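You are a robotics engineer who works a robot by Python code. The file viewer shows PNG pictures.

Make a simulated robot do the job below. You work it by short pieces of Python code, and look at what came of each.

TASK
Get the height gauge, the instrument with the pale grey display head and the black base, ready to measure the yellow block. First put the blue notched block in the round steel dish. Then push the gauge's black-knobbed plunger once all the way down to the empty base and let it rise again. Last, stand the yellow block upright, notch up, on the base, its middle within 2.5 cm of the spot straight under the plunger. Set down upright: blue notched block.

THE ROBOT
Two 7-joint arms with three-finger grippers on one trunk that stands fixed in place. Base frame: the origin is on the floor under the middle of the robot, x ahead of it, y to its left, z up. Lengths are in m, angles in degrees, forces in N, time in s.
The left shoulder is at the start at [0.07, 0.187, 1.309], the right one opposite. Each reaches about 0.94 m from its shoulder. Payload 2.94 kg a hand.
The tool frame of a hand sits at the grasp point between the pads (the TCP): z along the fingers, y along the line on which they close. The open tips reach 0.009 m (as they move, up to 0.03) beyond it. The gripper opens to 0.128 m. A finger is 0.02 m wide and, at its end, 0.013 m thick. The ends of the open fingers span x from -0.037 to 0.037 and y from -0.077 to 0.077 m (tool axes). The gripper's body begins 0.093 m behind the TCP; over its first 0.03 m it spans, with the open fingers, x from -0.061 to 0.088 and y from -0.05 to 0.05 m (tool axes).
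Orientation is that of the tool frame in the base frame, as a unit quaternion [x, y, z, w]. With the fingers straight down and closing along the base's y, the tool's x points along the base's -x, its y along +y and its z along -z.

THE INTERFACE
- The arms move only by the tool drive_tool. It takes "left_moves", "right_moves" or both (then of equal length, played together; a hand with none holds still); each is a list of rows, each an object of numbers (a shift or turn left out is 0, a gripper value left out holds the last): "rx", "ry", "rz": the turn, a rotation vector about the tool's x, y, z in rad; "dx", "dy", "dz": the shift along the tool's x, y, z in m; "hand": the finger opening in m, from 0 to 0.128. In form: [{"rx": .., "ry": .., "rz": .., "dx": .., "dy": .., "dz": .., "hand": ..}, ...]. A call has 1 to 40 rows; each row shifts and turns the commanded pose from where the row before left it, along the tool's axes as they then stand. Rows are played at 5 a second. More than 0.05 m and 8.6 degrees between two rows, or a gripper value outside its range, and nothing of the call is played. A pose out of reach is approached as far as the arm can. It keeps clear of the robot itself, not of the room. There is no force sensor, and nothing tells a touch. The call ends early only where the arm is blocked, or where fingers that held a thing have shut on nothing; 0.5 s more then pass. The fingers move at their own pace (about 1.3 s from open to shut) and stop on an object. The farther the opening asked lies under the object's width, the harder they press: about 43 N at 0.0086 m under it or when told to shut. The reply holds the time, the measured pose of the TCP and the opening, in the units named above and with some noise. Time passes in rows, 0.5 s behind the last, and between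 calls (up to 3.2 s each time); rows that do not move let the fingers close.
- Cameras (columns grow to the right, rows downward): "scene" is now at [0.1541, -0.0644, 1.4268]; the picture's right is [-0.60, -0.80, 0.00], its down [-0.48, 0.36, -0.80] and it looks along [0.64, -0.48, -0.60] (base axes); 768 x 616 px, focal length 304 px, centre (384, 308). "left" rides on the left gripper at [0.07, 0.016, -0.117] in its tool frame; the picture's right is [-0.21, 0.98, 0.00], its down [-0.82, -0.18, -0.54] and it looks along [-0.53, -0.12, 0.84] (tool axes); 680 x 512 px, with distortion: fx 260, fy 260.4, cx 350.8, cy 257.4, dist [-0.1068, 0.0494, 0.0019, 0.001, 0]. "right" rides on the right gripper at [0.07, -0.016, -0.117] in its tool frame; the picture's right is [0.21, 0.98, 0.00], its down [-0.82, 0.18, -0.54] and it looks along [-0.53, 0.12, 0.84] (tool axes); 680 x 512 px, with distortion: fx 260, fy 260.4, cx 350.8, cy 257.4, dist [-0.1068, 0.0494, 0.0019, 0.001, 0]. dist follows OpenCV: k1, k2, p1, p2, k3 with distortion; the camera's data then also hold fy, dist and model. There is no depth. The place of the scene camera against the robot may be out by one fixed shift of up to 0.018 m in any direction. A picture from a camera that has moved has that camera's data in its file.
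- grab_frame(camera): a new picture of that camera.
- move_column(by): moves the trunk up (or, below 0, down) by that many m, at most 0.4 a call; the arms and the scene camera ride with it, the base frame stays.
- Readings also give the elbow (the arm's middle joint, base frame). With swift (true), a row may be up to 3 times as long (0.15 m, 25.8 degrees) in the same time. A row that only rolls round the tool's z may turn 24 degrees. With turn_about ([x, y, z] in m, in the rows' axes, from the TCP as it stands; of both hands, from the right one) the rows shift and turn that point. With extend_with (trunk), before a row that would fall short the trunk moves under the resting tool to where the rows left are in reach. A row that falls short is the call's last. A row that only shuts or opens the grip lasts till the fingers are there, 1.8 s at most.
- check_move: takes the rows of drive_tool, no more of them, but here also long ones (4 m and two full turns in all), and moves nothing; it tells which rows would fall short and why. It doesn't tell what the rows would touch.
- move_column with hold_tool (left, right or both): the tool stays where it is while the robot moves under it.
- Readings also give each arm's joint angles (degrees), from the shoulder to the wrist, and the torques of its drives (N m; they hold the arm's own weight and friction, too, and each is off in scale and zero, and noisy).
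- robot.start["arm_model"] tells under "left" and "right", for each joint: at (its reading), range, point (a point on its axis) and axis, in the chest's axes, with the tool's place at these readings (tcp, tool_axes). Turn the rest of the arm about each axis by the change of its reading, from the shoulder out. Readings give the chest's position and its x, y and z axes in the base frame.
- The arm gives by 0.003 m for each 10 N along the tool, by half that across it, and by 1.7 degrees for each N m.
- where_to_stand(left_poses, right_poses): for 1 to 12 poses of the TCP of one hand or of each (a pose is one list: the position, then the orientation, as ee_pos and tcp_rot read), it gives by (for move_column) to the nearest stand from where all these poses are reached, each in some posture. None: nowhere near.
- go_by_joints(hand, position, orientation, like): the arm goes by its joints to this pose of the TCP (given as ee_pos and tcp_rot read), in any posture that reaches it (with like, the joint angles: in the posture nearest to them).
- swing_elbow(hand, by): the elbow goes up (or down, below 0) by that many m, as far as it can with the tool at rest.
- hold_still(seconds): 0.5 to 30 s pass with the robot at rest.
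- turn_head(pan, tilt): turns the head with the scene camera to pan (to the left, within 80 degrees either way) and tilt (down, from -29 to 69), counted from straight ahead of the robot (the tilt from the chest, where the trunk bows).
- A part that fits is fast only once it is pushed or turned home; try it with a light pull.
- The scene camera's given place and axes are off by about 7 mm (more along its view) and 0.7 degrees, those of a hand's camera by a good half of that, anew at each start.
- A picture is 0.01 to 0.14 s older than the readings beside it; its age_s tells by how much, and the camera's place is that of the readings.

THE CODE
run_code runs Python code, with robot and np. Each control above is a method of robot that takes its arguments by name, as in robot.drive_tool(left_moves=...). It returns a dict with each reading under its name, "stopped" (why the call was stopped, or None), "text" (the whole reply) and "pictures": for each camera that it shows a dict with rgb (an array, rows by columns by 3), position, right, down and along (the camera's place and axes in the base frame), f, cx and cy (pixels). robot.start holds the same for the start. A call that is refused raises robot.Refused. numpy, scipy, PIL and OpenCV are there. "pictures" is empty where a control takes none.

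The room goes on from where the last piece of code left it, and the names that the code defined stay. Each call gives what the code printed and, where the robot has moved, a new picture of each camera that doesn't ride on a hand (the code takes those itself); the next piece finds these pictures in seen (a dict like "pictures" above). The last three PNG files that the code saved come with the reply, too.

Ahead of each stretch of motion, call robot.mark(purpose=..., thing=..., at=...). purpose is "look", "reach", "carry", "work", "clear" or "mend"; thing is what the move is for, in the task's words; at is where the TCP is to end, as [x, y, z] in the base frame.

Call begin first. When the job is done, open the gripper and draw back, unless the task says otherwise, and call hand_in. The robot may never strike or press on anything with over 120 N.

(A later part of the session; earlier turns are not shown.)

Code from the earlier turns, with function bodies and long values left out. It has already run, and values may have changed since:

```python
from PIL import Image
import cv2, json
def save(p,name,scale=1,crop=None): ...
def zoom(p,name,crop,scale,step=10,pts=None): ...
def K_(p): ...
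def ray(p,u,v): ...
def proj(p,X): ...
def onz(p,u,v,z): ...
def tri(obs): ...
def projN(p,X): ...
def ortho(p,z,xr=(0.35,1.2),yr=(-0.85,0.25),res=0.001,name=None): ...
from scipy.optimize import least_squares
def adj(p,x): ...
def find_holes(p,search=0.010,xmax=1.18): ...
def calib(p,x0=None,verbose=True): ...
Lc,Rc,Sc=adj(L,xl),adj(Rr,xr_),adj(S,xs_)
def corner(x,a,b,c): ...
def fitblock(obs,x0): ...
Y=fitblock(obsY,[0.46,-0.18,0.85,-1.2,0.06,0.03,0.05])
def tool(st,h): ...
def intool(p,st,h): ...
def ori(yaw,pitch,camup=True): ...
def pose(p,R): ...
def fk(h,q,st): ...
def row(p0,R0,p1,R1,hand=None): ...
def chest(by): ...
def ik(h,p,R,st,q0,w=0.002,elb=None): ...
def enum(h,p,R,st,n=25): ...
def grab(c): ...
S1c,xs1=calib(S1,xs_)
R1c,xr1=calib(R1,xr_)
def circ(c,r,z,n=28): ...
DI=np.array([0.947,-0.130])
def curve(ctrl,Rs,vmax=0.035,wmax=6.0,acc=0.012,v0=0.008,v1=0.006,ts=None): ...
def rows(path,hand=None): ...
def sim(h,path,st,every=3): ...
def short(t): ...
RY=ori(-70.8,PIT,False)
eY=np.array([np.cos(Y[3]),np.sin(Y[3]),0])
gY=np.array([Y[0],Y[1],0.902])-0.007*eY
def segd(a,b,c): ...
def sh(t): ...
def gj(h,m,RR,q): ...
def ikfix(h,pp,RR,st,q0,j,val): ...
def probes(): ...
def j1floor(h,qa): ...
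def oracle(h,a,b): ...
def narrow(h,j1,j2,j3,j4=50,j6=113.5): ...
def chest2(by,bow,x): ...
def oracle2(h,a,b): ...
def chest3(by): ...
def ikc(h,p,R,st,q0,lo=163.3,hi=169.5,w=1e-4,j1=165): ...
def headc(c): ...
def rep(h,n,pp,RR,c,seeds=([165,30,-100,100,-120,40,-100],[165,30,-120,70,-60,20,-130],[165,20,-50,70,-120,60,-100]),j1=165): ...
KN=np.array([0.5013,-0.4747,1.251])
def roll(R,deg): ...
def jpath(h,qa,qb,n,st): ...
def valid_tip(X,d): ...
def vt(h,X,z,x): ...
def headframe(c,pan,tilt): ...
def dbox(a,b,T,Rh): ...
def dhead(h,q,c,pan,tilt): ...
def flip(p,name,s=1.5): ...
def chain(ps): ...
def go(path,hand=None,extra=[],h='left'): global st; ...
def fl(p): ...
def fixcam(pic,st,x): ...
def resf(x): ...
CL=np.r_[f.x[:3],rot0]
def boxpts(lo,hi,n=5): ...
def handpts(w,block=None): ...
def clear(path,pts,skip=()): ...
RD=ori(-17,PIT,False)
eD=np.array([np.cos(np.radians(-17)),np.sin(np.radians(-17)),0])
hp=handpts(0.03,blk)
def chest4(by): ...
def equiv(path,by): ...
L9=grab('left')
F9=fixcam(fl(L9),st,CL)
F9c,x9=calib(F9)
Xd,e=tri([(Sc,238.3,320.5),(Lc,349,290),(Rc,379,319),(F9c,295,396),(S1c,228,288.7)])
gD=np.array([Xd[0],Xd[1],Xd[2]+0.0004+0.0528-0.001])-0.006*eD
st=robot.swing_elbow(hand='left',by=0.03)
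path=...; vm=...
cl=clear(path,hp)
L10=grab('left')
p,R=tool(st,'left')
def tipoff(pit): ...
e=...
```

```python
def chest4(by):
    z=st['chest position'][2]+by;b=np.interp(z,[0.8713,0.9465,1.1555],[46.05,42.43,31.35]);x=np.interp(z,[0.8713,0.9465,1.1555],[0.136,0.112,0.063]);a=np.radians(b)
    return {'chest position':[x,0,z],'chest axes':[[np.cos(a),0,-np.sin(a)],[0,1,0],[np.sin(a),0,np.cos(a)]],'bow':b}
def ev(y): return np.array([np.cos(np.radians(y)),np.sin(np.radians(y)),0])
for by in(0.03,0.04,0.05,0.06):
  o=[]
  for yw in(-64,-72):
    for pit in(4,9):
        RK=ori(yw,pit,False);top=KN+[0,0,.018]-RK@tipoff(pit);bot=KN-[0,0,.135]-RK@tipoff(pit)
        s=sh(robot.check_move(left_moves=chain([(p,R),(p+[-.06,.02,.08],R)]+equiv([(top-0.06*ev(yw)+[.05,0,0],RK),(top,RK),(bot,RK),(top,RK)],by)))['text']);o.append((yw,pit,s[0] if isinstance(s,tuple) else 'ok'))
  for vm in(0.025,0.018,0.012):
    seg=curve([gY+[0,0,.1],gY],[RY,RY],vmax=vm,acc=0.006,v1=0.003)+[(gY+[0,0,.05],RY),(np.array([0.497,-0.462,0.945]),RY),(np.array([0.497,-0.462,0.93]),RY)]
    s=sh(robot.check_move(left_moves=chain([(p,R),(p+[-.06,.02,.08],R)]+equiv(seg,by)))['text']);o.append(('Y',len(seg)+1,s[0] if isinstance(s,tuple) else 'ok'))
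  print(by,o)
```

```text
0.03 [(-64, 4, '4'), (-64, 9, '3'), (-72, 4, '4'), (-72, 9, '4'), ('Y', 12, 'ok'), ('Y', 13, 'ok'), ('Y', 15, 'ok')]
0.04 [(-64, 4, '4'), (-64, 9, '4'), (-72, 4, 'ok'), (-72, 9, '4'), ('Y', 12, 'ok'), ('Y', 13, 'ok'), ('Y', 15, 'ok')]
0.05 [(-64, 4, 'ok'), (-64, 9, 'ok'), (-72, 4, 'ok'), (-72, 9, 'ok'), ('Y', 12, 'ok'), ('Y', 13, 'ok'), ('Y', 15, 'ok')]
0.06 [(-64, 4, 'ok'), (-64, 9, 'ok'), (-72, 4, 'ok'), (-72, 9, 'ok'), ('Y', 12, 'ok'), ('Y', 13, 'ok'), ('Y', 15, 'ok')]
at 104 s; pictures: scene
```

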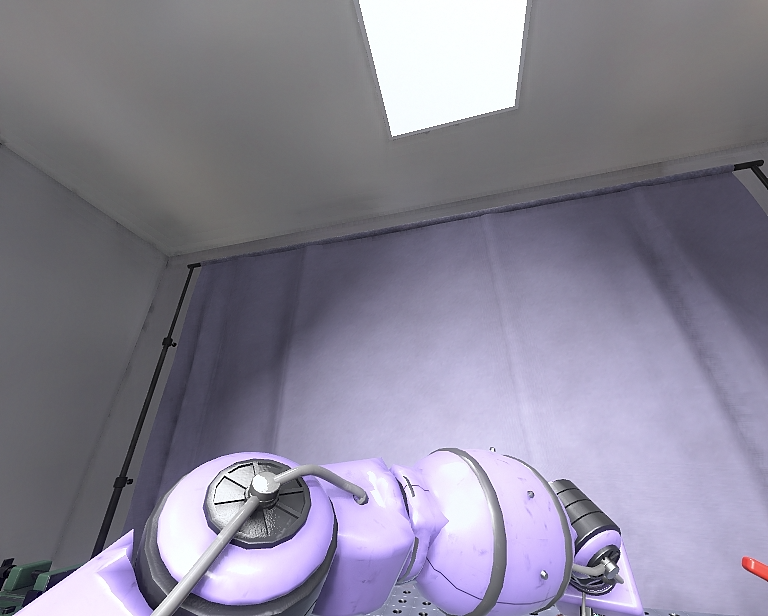

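```python
p,R=tool(st,'left');end=p-0.085*eD+[0,0,0.09]
robot.mark(purpose='clear',thing='blue notched block',at=[float(v) for v in end])
path=curve([p,p-0.02*eD+[0,0,.04],end],[R,R],vmax=0.03,acc=0.008,v0=0.006)
print(clear(path,handpts(0.055))['rim'])
rr=[dict(hand=0.055)]+rows(path)
c=robot.check_move(left_moves=rr)['text'];print(c)
if c.startswith('every'):
    st=robot.drive_tool(left_moves=rr);print(st['text'])
L11=grab('left');flip(L11,'l.png')
```

```text
(0.008, 0)
every row is in reach
clock: 106.4
left_ee_pos: [0.8598, -0.1036, 1.0052]
left_tcp_rot: [0.129, 0.865, -0.071, 0.48]
left_grip_width: 0.0552
left_joint angles: [163.1, 46.6, -87.5, 75.1, -108.3, 62.2, -125.5]
left_joint torques: [29.27, 4.48, 9.64, -2.92, -1.06, -1.0, -0.15]
left_elbow: [0.4982, 0.2355, 1.0547]
right_ee_pos: [0.1977, -0.86, 0.8393]
right_tcp_rot: [0.141, 0.884, -0.071, 0.441]
right_grip_width: 0.0
right_joint angles: [162.6, 107.1, 67.6, 56.9, 129.7, 113.4, 76.8]
right_joint torques: [-5.18, -18.86, -7.05, -1.78, 1.68, 0.42, -0.03]
right_elbow: [0.2296, -0.5417, 0.9537]
left joints allow a turn about the tool's z of: [40.0, -40.0]
trunk travel left (down, up): [-0.082, 0.465]
chest position: [0.1362, -0.0001, 0.8714]
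chest axes: [[0.6941, 0.0, -0.7199], [0.0, 1.0, 0.0], [0.7199, 0.0, 0.6941]]
head pan, tilt: [13.9, -26.9]
at 106 s; pictures: scene, l.png
```

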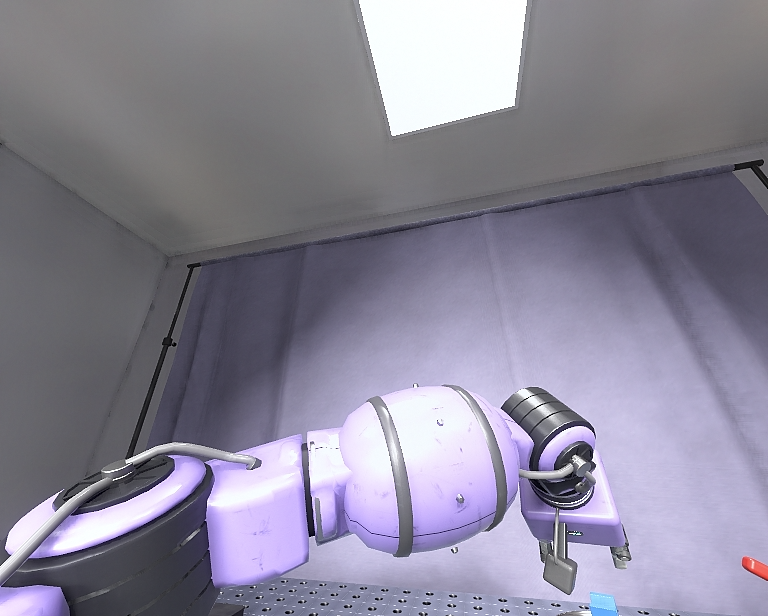

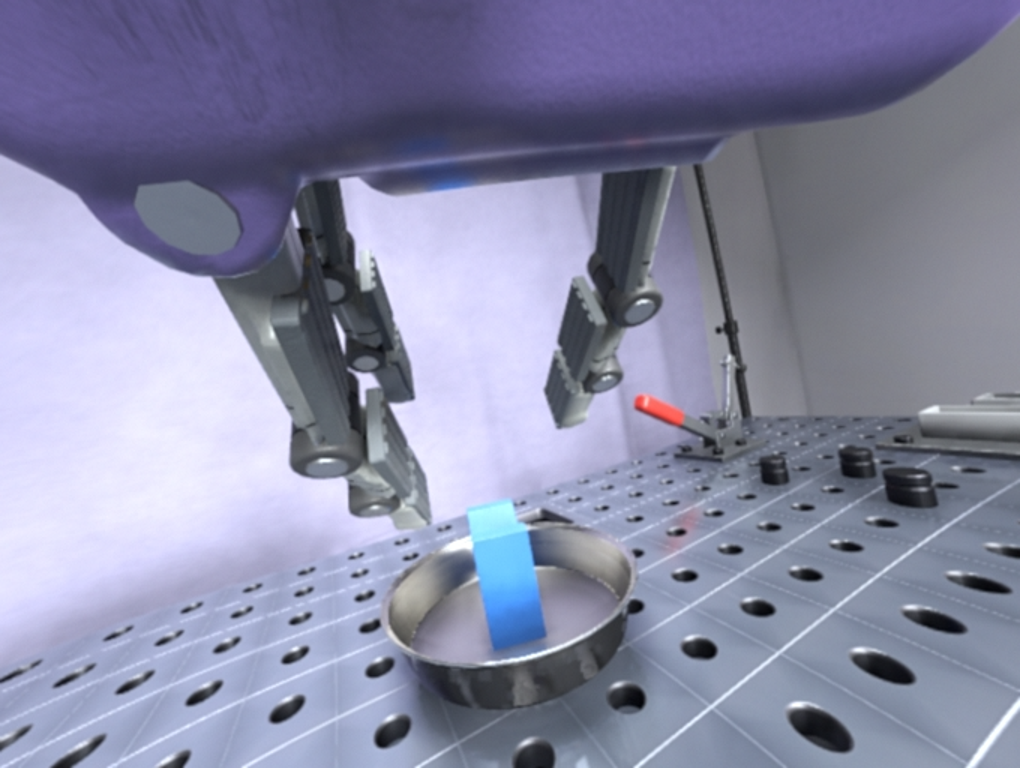

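```python
YK,PK=-68,8
RK=ori(YK,PK,False);TO=np.array([0.0365,0.005,0.022])
top=KN+[0,0,.018]-RK@TO;bot=KN-[0,0,.133]-RK@TO
preK=top-0.065*ev(YK)+[0.04,0.016,0]
p,R=tool(st,'left');end=preK-[0,0,0.052]
path=curve([p,[0.72,-0.12,1.14],end],[R,RK],vmax=0.04)
print(end,clear(path,handpts(0.02)))
robot.mark(purpose='reach',thing="gauge's black-knobbed plunger",at=[float(v) for v in top])
go(path,0.0)
```

```text
[ 0.5061 -0.3848  1.2562] {'head': (0.121, 15), 'garm': (0.126, 16), 'disc': (0.198, 14), 'col': (0.135, 15), 'base': (0.303, 10), 'rod': (0.043, 16), 'yellow': (0.213, 7), 'table': (0.108, 0), 'pegs': (0.313, 10), 'rim': (0.069, 0)}
16 rows; stopped: None
clock: 110.1
left_ee_pos: [0.5077, -0.3871, 1.2567]
left_tcp_rot: [0.421, 0.627, -0.366, 0.544]
left_grip_width: 0.0
left_joint angles: [165.1, 19.7, -40.4, 75.6, -114.7, 61.6, -144.2]
left_joint torques: [22.27, 10.43, 8.6, 0.02, -0.98, -1.56, -0.08]
left_elbow: [0.477, 0.0747, 1.0666]
left joints allow a turn about the tool's z of: [30.0, -40.0]
chest position: [0.1364, -0.0002, 0.8709]
chest axes: [[0.6937, 0.0, -0.7202], [0.0, 1.0, 0.0], [0.7202, -0.0001, 0.6937]]
at 110 s; pictures: scene
```

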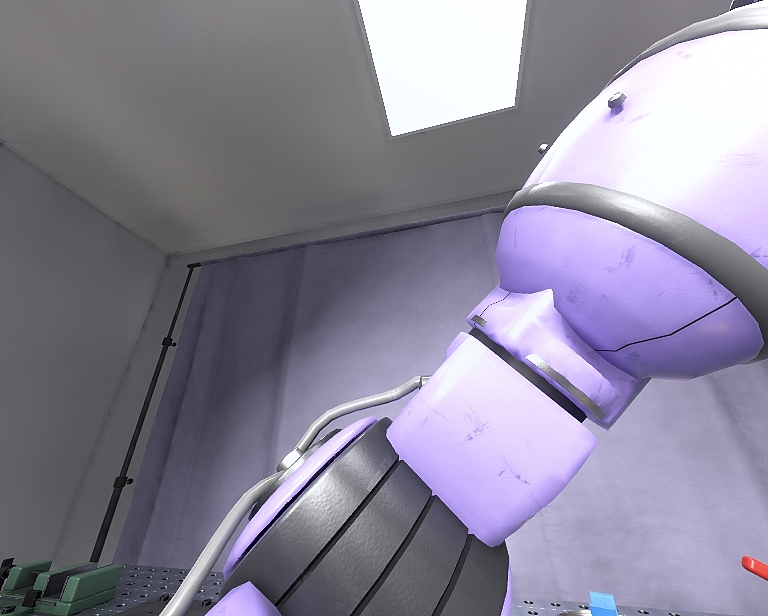

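```python
L12=grab('left');F12=fixcam(fl(L12),st,CL)
st=robot.move_column(by=0.052);print(st['text'])
L13=grab('left');F13=fixcam(fl(L13),st,CL)
zoom(F12,'r.png',(180,200,480,512),3,20,circ(KN,.013,KN[2],12))
zoom(F13,'l.png',(180,200,480,512),3,20,circ(KN,.013,KN[2],12))
R13=grab('right');flip(R13,'s.png')
```

```text
clock: 113.8
left_ee_pos: [0.508, -0.3855, 1.308]
left_tcp_rot: [0.421, 0.627, -0.367, 0.544]
left_grip_width: 0.0
left_joint angles: [165.9, 25.1, -50.2, 75.4, -106.9, 53.2, -142.6]
left_joint torques: [23.36, 9.31, 9.34, -1.42, -0.85, -1.34, -0.09]
left_elbow: [0.4542, 0.1042, 1.1465]
right_ee_pos: [0.1991, -0.86, 0.8914]
right_tcp_rot: [0.14, 0.884, -0.07, 0.44]
right_grip_width: 0.0
right_joint angles: [160.9, 104.0, 71.6, 59.1, 125.0, 110.7, 75.0]
right_joint torques: [-4.87, -18.58, -7.7, -3.61, 1.72, 0.55, 0.0]
right_elbow: [0.2273, -0.5366, 1.0184]
trunk travel left (down, up): [-0.134, 0.413]
chest position: [0.1185, 0.0002, 0.9259]
chest axes: [[0.726, 0.0001, -0.6877], [0.0, 1.0, 0.0001], [0.6877, 0.0, 0.726]]
head pan, tilt: [13.9, -26.9]
at 114 s; pictures: scene, r.png, l.png, s.png
```

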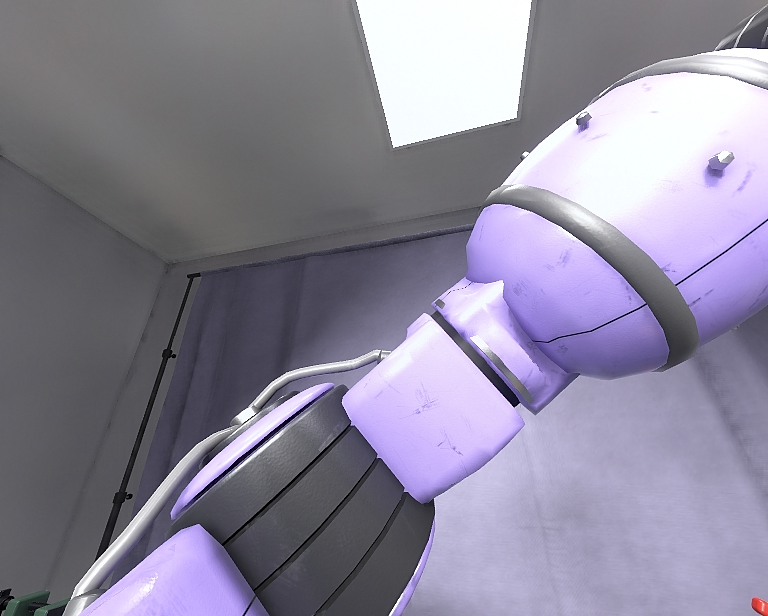

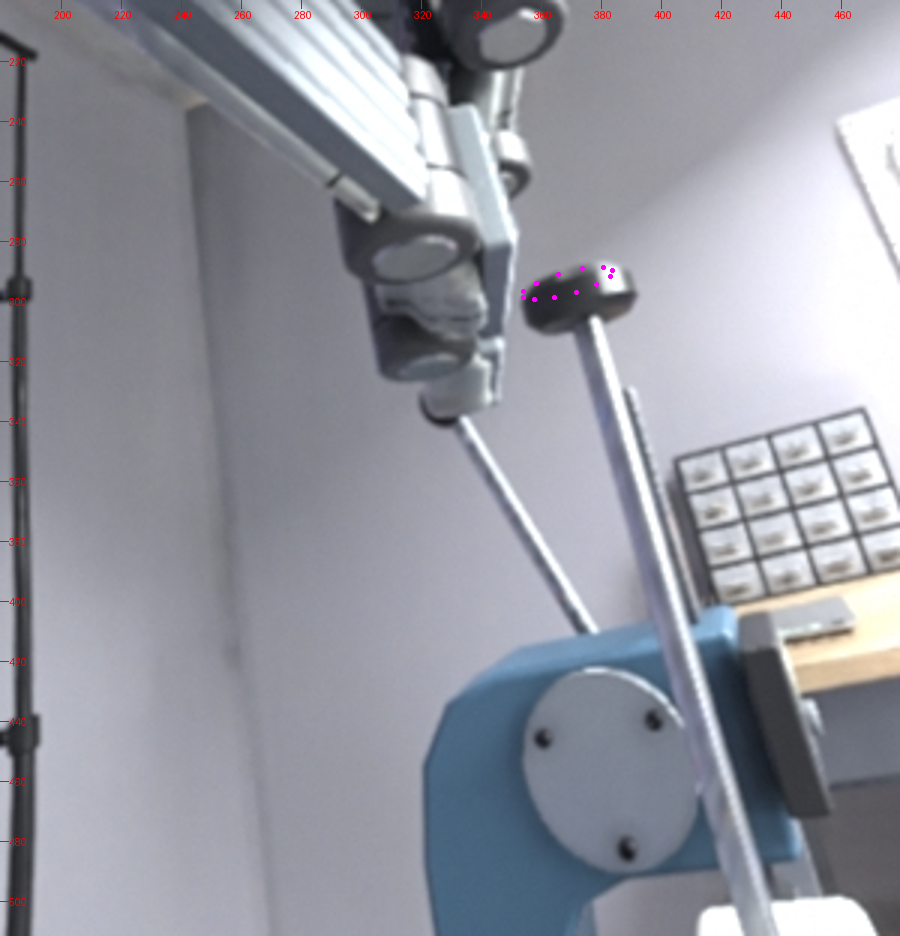

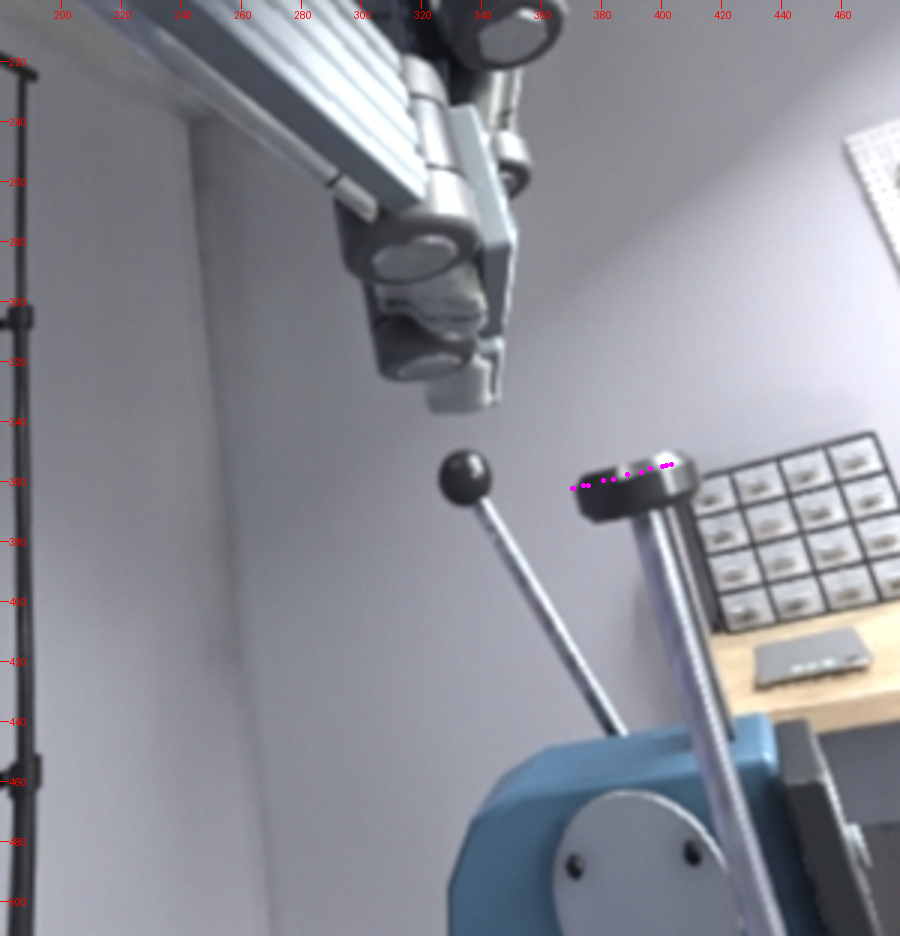

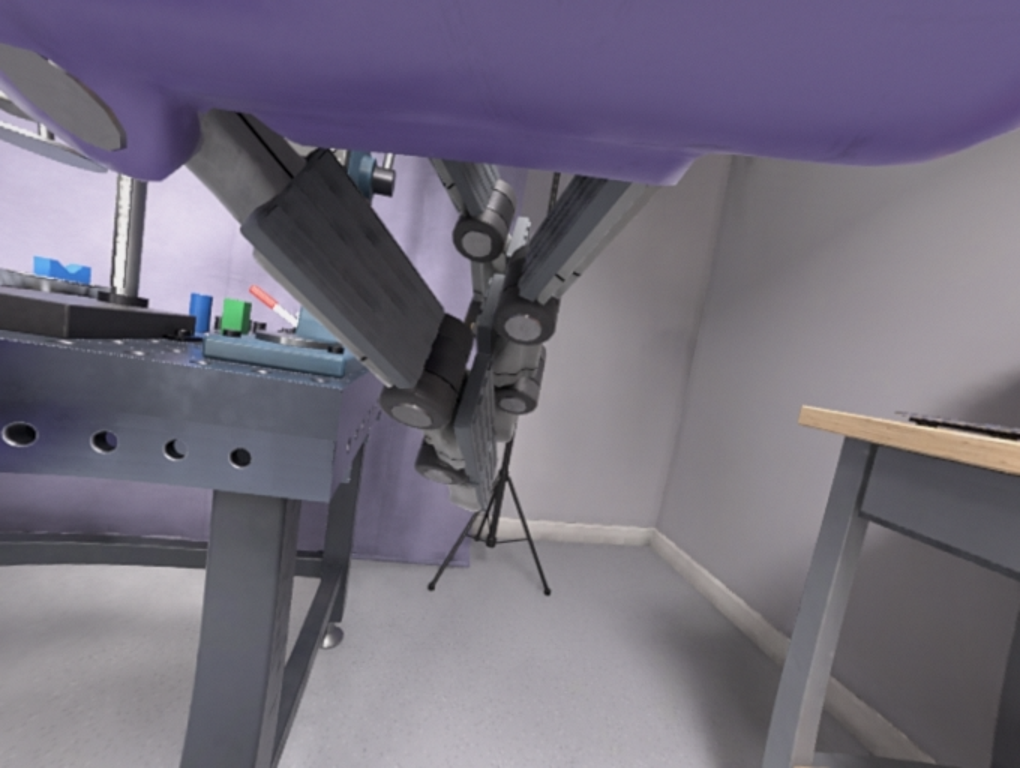

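```python
Xk,e=tri([(Rc,275.3,273.5),(S1c,502,101.2),(R1c,253,331.3),(F12,372.3,298.7),(F13,391.5,361.5)]);print(Xk,e)
p,R=tool(st,'left')
o,d=ray(F13,333.5,336.5);o=R.T@(o-p);d=R.T@d;print('tip',o+d*(0.026-o[2])/d[2])
KN=np.array([Xk[0],Xk[1],Xk[2]+0.006]);TO=np.array([0.037,0.006,0.022])
touch=KN-RK@TO;top=touch+[0,0,0.012];bot=touch-[0,0,0.134]
path=curve([p,top+[0,0,.006]-0.02*ev(YK)+[.005,0,0],top+[0,0,.005],top],[R,RK],vmax=0.025,acc=0.008,v1=0.006)
down=curve([top,bot],[RK,RK],vmax=0.015,acc=0.002,v0=0.005,v1=0.0015)
print(len(path),len(down),robot.check_move(left_moves=rows(path)+rows(down)+chain([(bot,RK),(top+[0,0,.005],RK)]))['text'],clear(down,handpts(0.0),skip=('rod',)))
if go(path):
    L14=grab('left');F14=fixcam(fl(L14),st,CL);zoom(F14,'l.png',(230,250,450,450),4,20,circ(KN,.015,KN[2],12))
```

```text
[ 0.4993 -0.4742  1.247 ] [array([ 0.1, -0.7]), array([-0. , -1.1]), array([-0.1, -0.1]), array([-0. , -0.8]), array([-1. ,  1.7])]
tip [0.0354 0.0009 0.026 ]
6 16 every row is in reach {'head': (0.02, 15), 'garm': (0.021, 15), 'disc': (0.101, 15), 'col': (0.069, 15), 'base': (0.211, 15), 'yellow': (0.198, 15), 'table': (0.234, 15), 'pegs': (0.297, 15), 'rim': (0.484, 15)}
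5 rows; stopped: None
clock: 117.9
left_ee_pos: [0.485, -0.4597, 1.3031]
left_tcp_rot: [0.422, 0.626, -0.367, 0.543]
left_grip_width: 0.0
left_joint angles: [167.3, 11.7, -45.5, 63.2, -114.7, 54.2, -144.7]
left_joint torques: [22.8, 12.76, 8.2, -0.19, -0.88, -1.54, -0.03]
left_elbow: [0.4271, 0.0254, 1.1323]
left joints allow a turn about the tool's z of: [30.0, -40.0]
chest position: [0.1177, 0.0003, 0.9282]
chest axes: [[0.7268, 0.0001, -0.6868], [0.0, 1.0, 0.0001], [0.6868, -0.0001, 0.7268]]
at 118 s; pictures: scene, l.png
```

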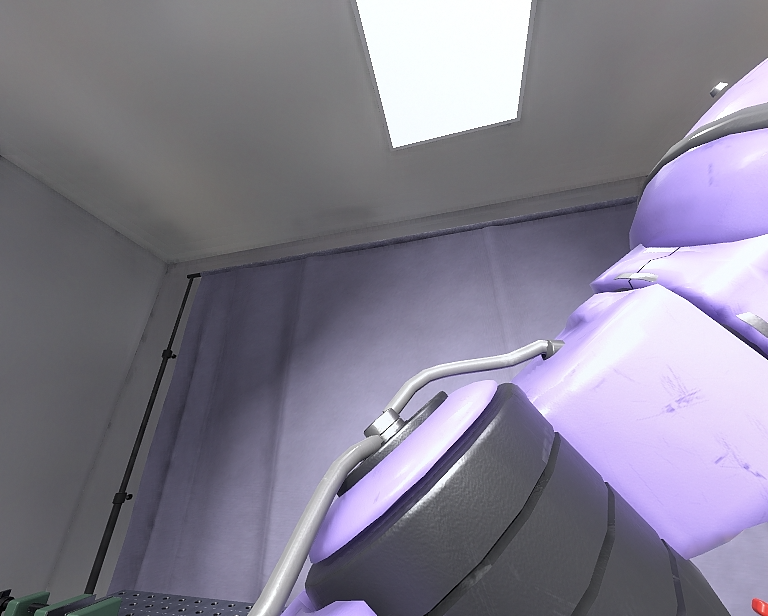

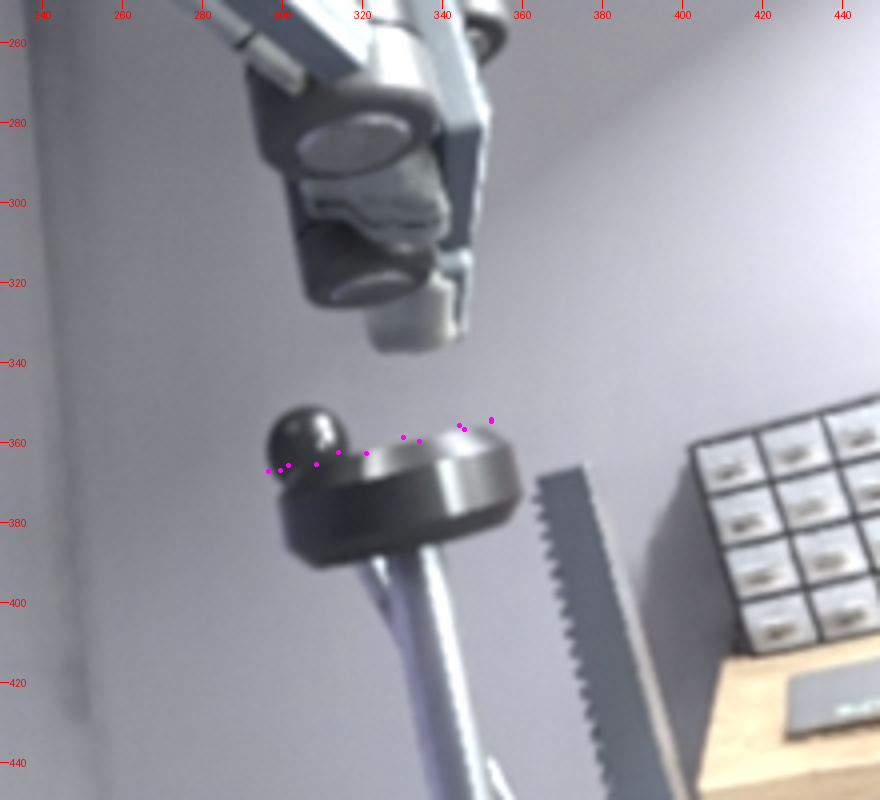

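```python
TO=np.array([0.036,0.0,0.022]);touch=KN-RK@TO;bot=touch-[0,0,0.1335]
p,R=tool(st,'left')
down=curve([p,touch+[0,0,.008],touch+[0,0,.004],touch,touch-[0,0,.02],bot],[R,RK],vmax=0.015,acc=0.002,v0=0.004,v1=0.0015)
print(touch,bot,[np.round(a-touch,4) for a,b in down[:5]])
robot.mark(purpose='work',thing="gauge's black-knobbed plunger",at=[float(v) for v in bot])
go(down)
L15=grab('left');flip(L15,'l.png');R15=grab('right');zoom(fl(R15),'r.png',(0,130,150,240),7,10)
```

```text
[ 0.493  -0.4586  1.2917] [ 0.493  -0.4586  1.1582] [array([-0.008 , -0.0011,  0.0114]), array([-0.0038, -0.0005,  0.0094]), array([-0.    , -0.    ,  0.0047]), array([-0.    ,  0.    , -0.0035]), array([-0.    ,  0.    , -0.0134])]
16 rows; stopped: None
clock: 121.4
left_ee_pos: [0.4956, -0.459, 1.1626]
left_tcp_rot: [0.42, 0.624, -0.368, 0.547]
left_grip_width: 0.0
left_joint angles: [164.8, 22.5, -70.8, 86.4, -126.2, 39.6, -113.8]
left_joint torques: [20.97, 8.83, 8.52, -2.04, -0.44, -0.3, -0.05]
left_elbow: [0.4604, 0.0833, 1.1273]
left joints allow a turn about the tool's z of: [60.0, -10.0]
chest position: [0.118, -0.0002, 0.9263]
chest axes: [[0.7265, -0.0001, -0.6871], [0.0, 1.0, -0.0001], [0.6871, 0.0001, 0.7265]]
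at 122 s; pictures: scene, l.png, r.png
```

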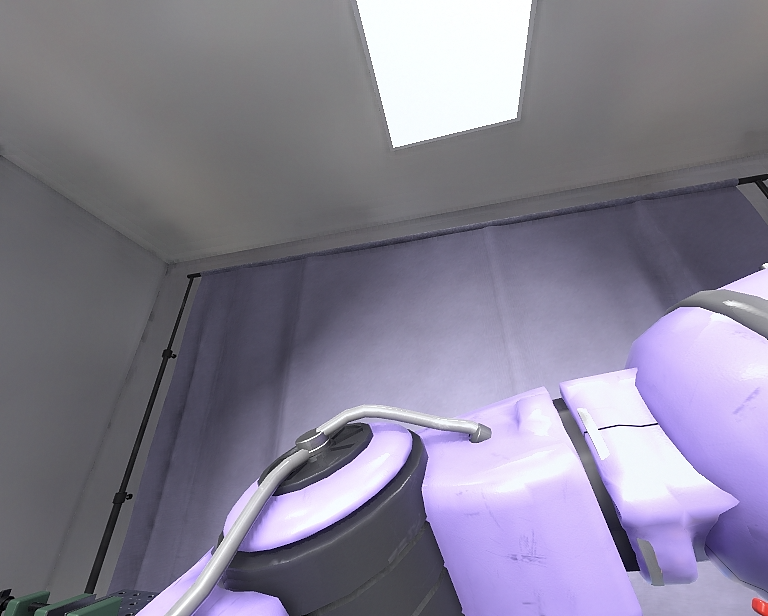

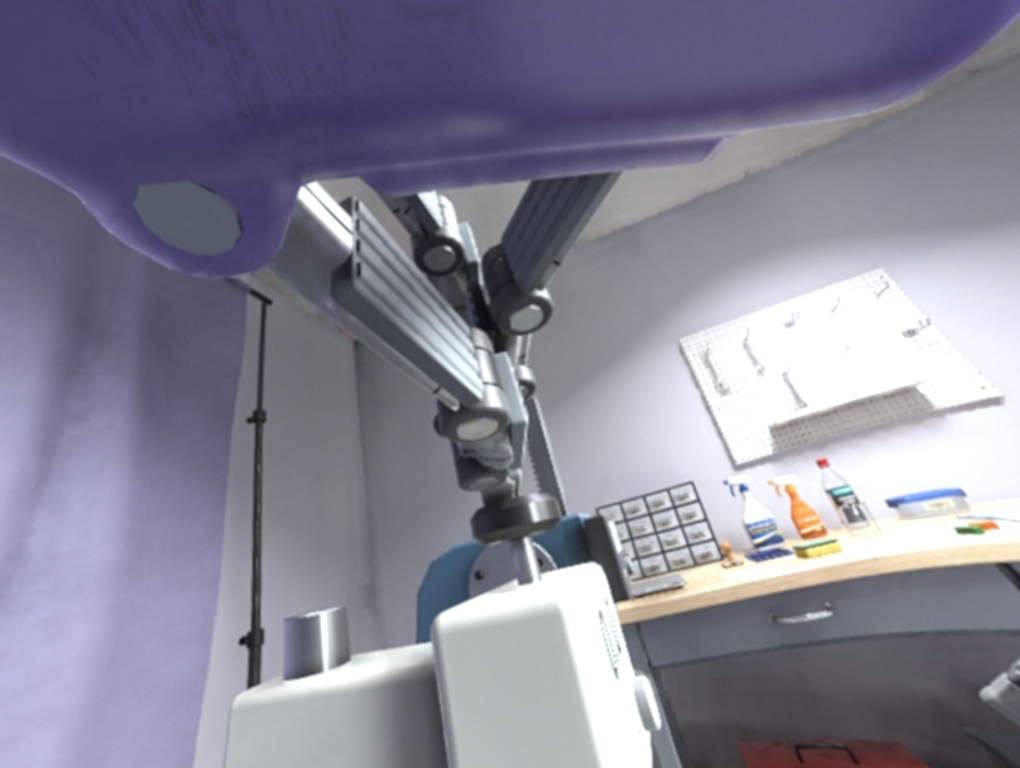

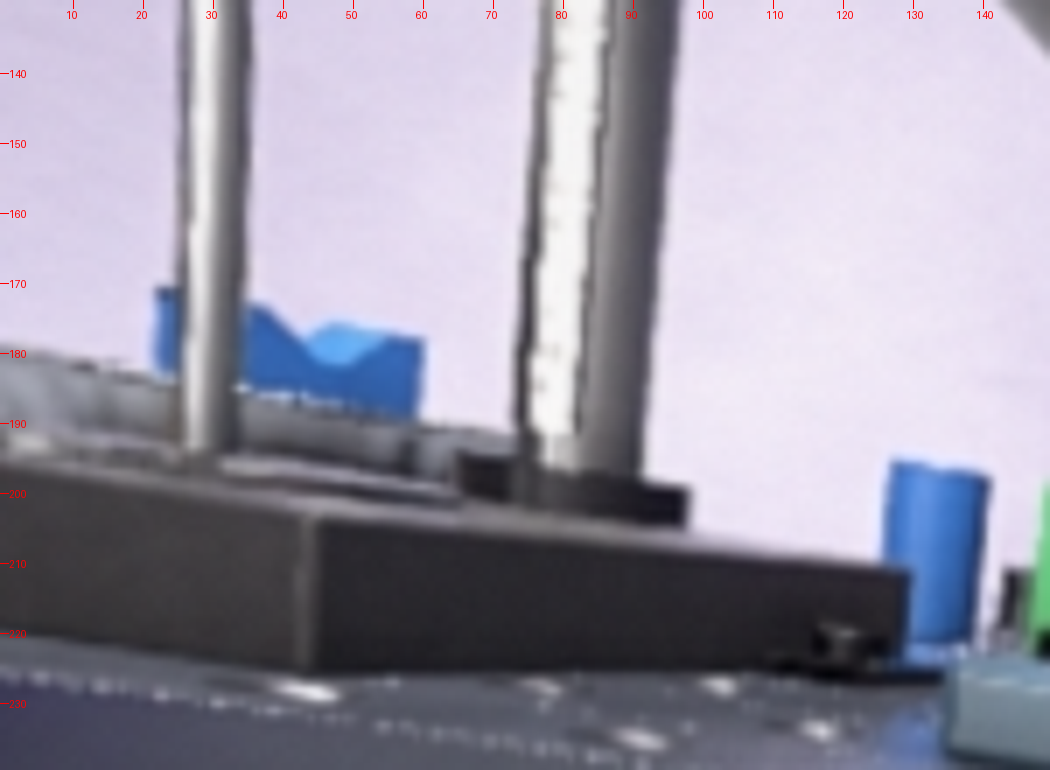

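```python
F15=fixcam(fl(L15),st,CL);z15=st['left_ee_pos'][2]
bot2=bot-[0,0,.004]
go([(bot,RK),(bot-[0,0,.002],RK),(bot2,RK)])
L16=grab('left');F16=fixcam(fl(L16),st,CL);R16=grab('right')
def side(ims,name):
    Image.fromarray(np.concatenate(ims,1)).save(name)
side([cv2.resize(F['rgb'][310:470,300:440],None,fx=4,fy=4,interpolation=cv2.INTER_CUBIC) for F in(F15,F16)],'l.png')
side([cv2.resize(fl(F)['rgb'][165:230,0:75],None,fx=6,fy=8,interpolation=cv2.INTER_CUBIC) for F in(R13,R15,R16)],'r.png')
def face(F,x=0.4805):
    ys=np.linspace(-0.425,-0.535,440);zs=np.linspace(1.10,1.03,280);Yg,Zg=np.meshgrid(ys,zs)
    uv=projN(F,np.stack([np.full(Yg.size,x),Yg.ravel(),Zg.ravel()],1)).reshape(*Yg.shape,2).astype(np.float32)
    return cv2.remap(F['rgb'],uv[...,0],uv[...,1],cv2.INTER_CUBIC)
side([face(F15),face(F16)],'s.png')
```

```text
2 rows; stopped: None
clock: 124.6
left_ee_pos: [0.4954, -0.4586, 1.1623]
left_tcp_rot: [0.42, 0.623, -0.369, 0.547]
left_grip_width: 0.0
left_joint angles: [163.3, 22.0, -69.0, 86.6, -127.6, 40.8, -114.5]
left_joint torques: [17.54, 6.99, 5.51, -0.12, 0.7, 0.45, -0.09]
left_elbow: [0.465, 0.0833, 1.1174]
left joints allow a turn about the tool's z of: [60.0, -10.0]
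chest position: [0.1177, 0.0001, 0.9262]
chest axes: [[0.7268, -0.0004, -0.6869], [0.0, 1.0, -0.0005], [0.6869, 0.0004, 0.7268]]
at 125 s; pictures: scene, l.png, r.png, s.png
```

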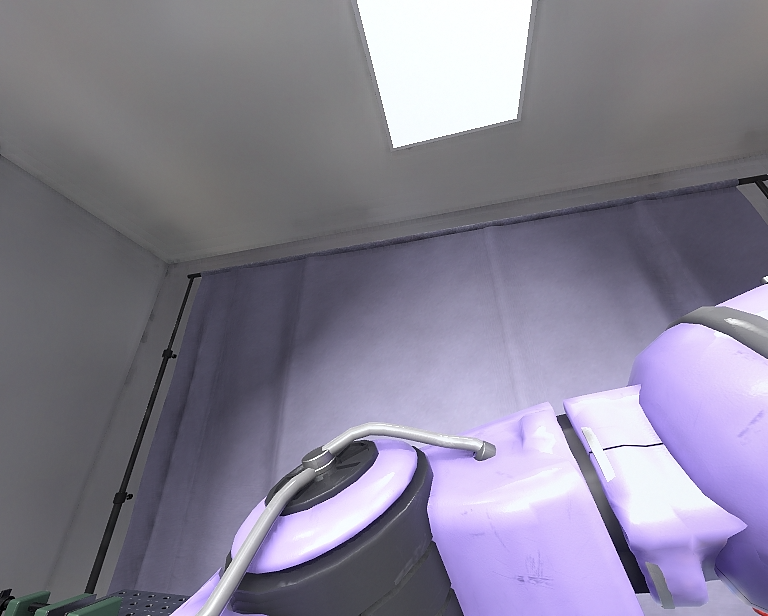

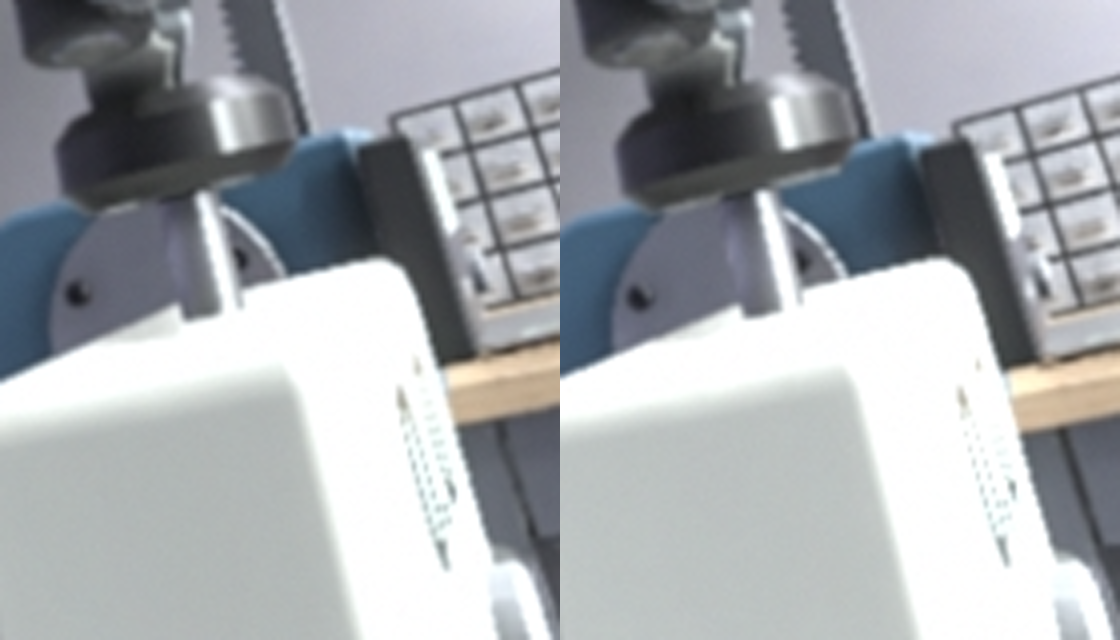

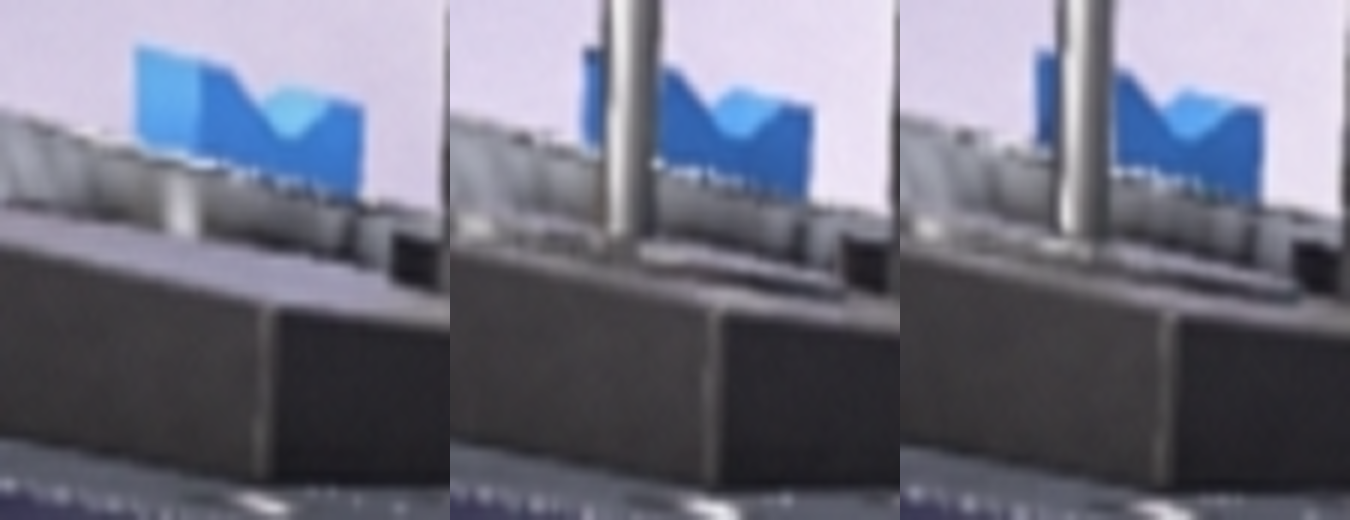

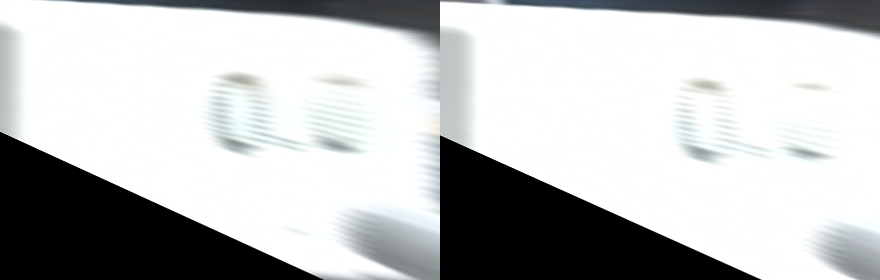

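```python
gY=np.array([Y[0],Y[1],0.9015])-0.007*eY
preY=gY-0.03*eY+[0,0,0.062]
upp=touch+[0,0,0.014]
up_=curve([bot2,upp],[RK,RK],vmax=0.02,acc=0.005,v0=0.006,v1=0.008)
away=curve([upp,upp-0.08*ev(YK)+[0.02,0,0.008],[0.475,-0.22,1.2],preY+[0.003,0,.08],preY],[RK,RK,RY,RY],ts=[0,0.1,0.85,1],vmax=0.04,acc=0.012)
print(len(up_),len(away),robot.check_move(left_moves=rows(up_)+rows(away)+rows(curve([preY,gY],[RY,RY],vmax=0.018)))['text'],clear(away,handpts(0.07)))
robot.mark(purpose='work',thing="gauge's black-knobbed plunger",at=[float(v) for v in upp])
if go(up_):
    L17=grab('left');flip(L17,'r.png')
    robot.mark(purpose='reach',thing='yellow block',at=[float(v) for v in gY])
    go(away,[0.0,0.0]+[0.07]*(len(away)-3))
L18=grab('left');flip(L18,'l.png')
```

```text
11 16 every row is in reach {'head': (0.16, 0), 'garm': (0.165, 0), 'disc': (0.227, 8), 'col': (0.168, 0), 'base': (0.237, 15), 'rod': (0.022, 0), 'yellow': (0.014, 15), 'table': (0.069, 15), 'pegs': (0.372, 15), 'rim': (0.381, 15)}
10 rows; stopped: None
clock: 129.1
left_ee_pos: [0.4954, -0.4608, 1.3087]
left_tcp_rot: [0.422, 0.625, -0.367, 0.544]
left_grip_width: 0.0
left_joint angles: [167.7, 11.9, -46.0, 61.2, -112.9, 53.0, -146.7]
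left_joint torques: [22.91, 13.15, 8.21, 0.04, -0.84, -1.68, -0.11]
left_elbow: [0.4265, 0.0251, 1.1383]
left joints allow a turn about the tool's z of: [20.0, -50.0]
chest position: [0.1182, -0.0003, 0.9265]
chest axes: [[0.7265, 0.0, -0.6872], [0.0, 1.0, 0.0], [0.6872, 0.0, 0.7265]]
15 rows; stopped: None
clock: 132.5
left_ee_pos: [0.4531, -0.1493, 0.9655]
left_tcp_rot: [0.506, 0.713, -0.283, 0.395]
left_grip_width: 0.07
left_joint angles: [161.6, 70.0, -81.6, 138.9, -100.0, 38.5, -126.0]
left_joint torques: [18.0, 0.94, 8.7, -4.71, -0.72, -0.76, -0.15]
left_elbow: [0.4278, 0.3753, 1.1078]
left joints allow a turn about the tool's z of: [40.0, -30.0]
chest position: [0.118, -0.0003, 0.9267]
chest axes: [[0.7267, 0.0001, -0.687], [0.0, 1.0, 0.0001], [0.687, 0.0, 0.7267]]
at 132 s; pictures: scene, r.png, l.png
```

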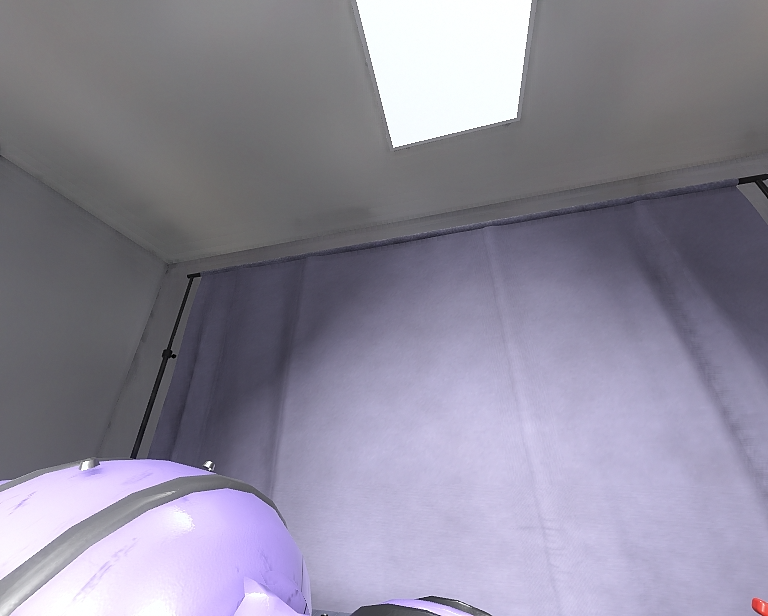

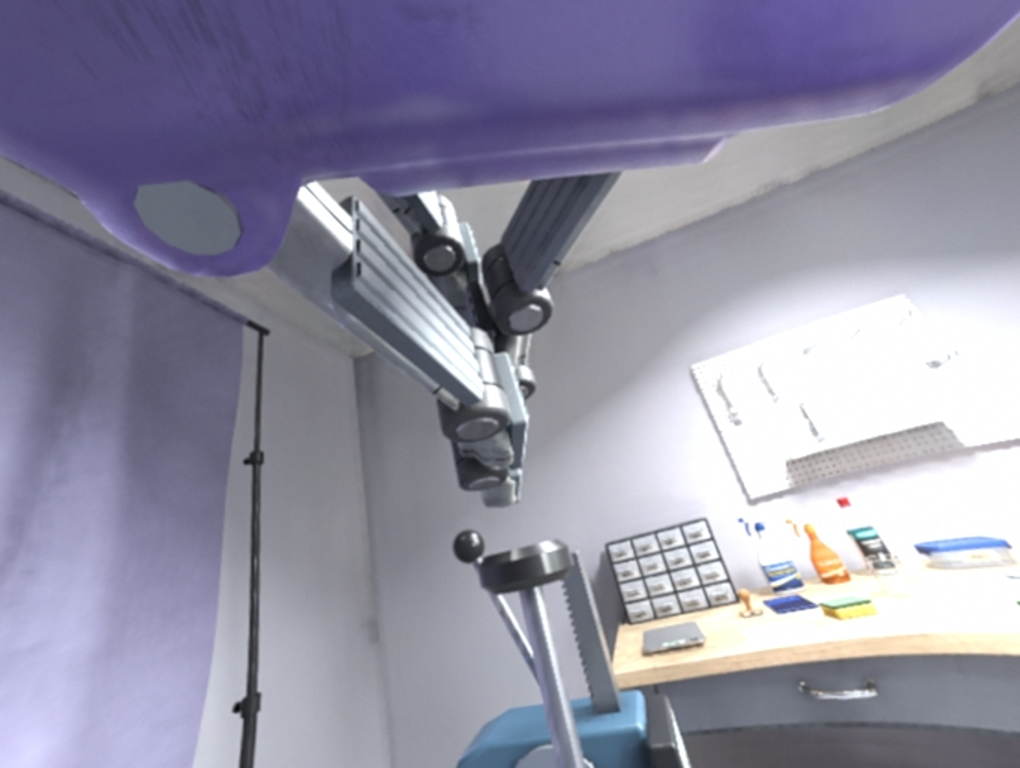

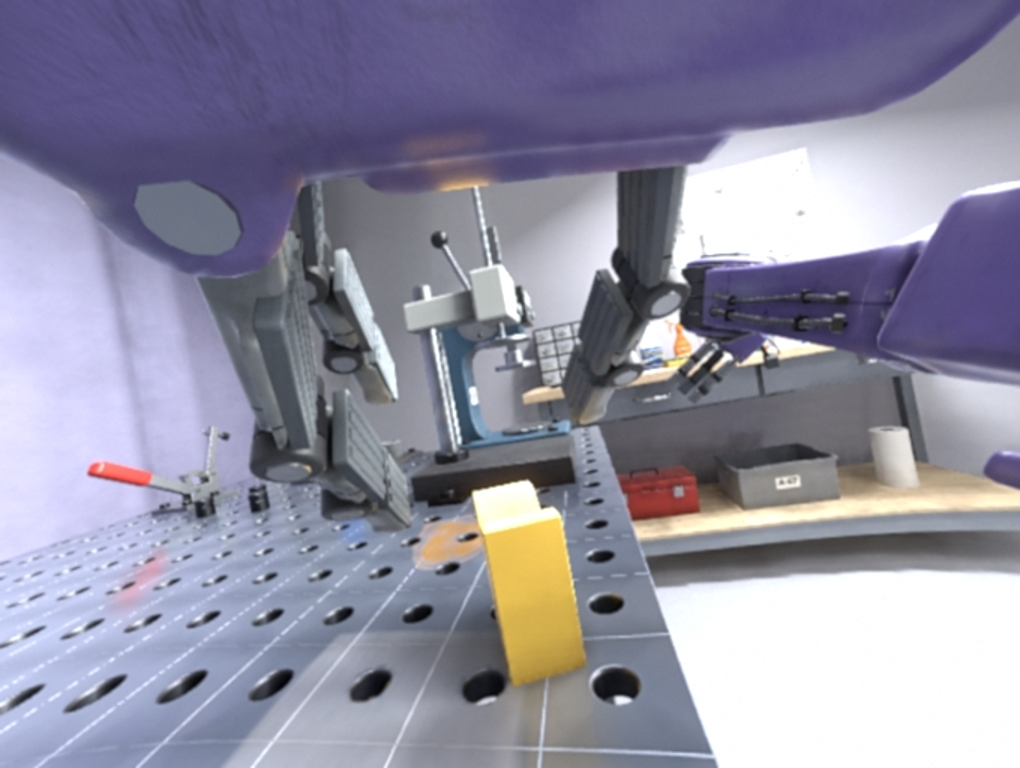

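```python
F18=fixcam(fl(L18),st,CL);F18c,x18=calib(F18)
Ym=[Y[0],Y[1],.85,Y[3],.06,.03,.062]
zoom(F18,'l.png',(280,300,440,470),6,10,[corner(Ym,a,b,c) for a in(-1,1) for b in(-1,1) for c in(0,1)])
```

```text
24 holes; shift [ 0.0022 -0.0001 -0.0006] rot deg [-0.1616 -0.0896  0.0028] med res 0.20193450319618478
at 132 s; pictures: l.png
```

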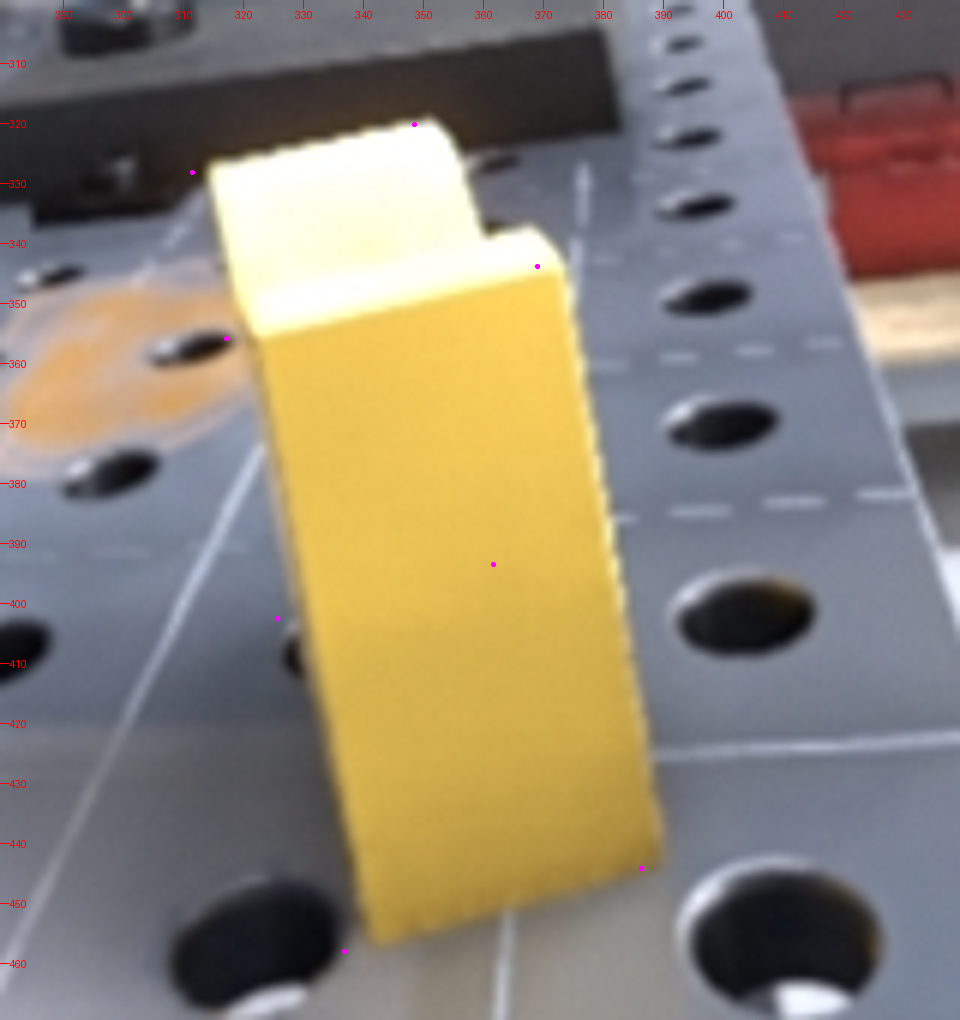

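```python
ob=[((-1,1,1),322,355.5),((-1,-1,1),374,344),((-1,-1,0),390.5,443.5),((-1,1,0),341,457.5),((1,1,1),314.3,327),((1,-1,1),351.5,319.3)]
f=least_squares(lambda x:np.concatenate([proj(F18,corner([*x,.06,.03,.062],*c))-[u,v] for c,u,v in ob]),Ym[:4]);print(f.x,np.degrees(f.x[3]),np.round(f.fun,1))
Y2=f.x;yawY=np.degrees(Y2[3]);eY=ev(yawY);RY=ori(yawY,31,False)
gY=np.array([Y2[0],Y2[1],0.902])-0.007*eY
st=robot.swing_elbow(hand='left',by=0.025);print(st['left_joint angles'],st['stopped'])
p,R=tool(st,'left')
for vm in(0.02,0.016,0.024,0.012):
    path=curve([p,gY-0.008*eY+[0,0,.025],gY],[R,RY],vmax=vm,acc=0.007,v1=0.003)
    if robot.check_move(left_moves=rows(path))['text'].startswith('every'):break
if abs(yawY+70.8)<3: go(path,0.06,[dict(hand=0.02)])
L19=grab('left');flip(L19,'l.png')
```

```text
[ 0.4574 -0.1825  0.85   -1.2336] -70.67991395088973 [-0.2 -0.3 -0.6 -0.8  0.2  0.1  0.3  0.1  0.2  0.7  0.1  0.4]
[165.2, 70.2, -85.6, 138.8, -99.8, 36.1, -125.5] None
7 rows; stopped: None
clock: 137.7
left_ee_pos: [0.4532, -0.1741, 0.9006]
left_tcp_rot: [0.507, 0.709, -0.283, 0.399]
left_grip_width: 0.0305
left_joint angles: [164.2, 62.8, -96.1, 141.5, -127.2, 33.8, -104.0]
left_joint torques: [18.71, 2.42, 8.47, -2.63, -0.9, -0.32, -0.08]
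left_elbow: [0.4436, 0.3328, 1.1208]
left joints allow a turn about the tool's z of: [70.0, -10.0]
chest position: [0.1196, 0.0009, 0.926]
chest axes: [[0.7259, 0.0, -0.6878], [0.0, 1.0, 0.0], [0.6878, 0.0, 0.7259]]
at 138 s; pictures: scene, l.png
```

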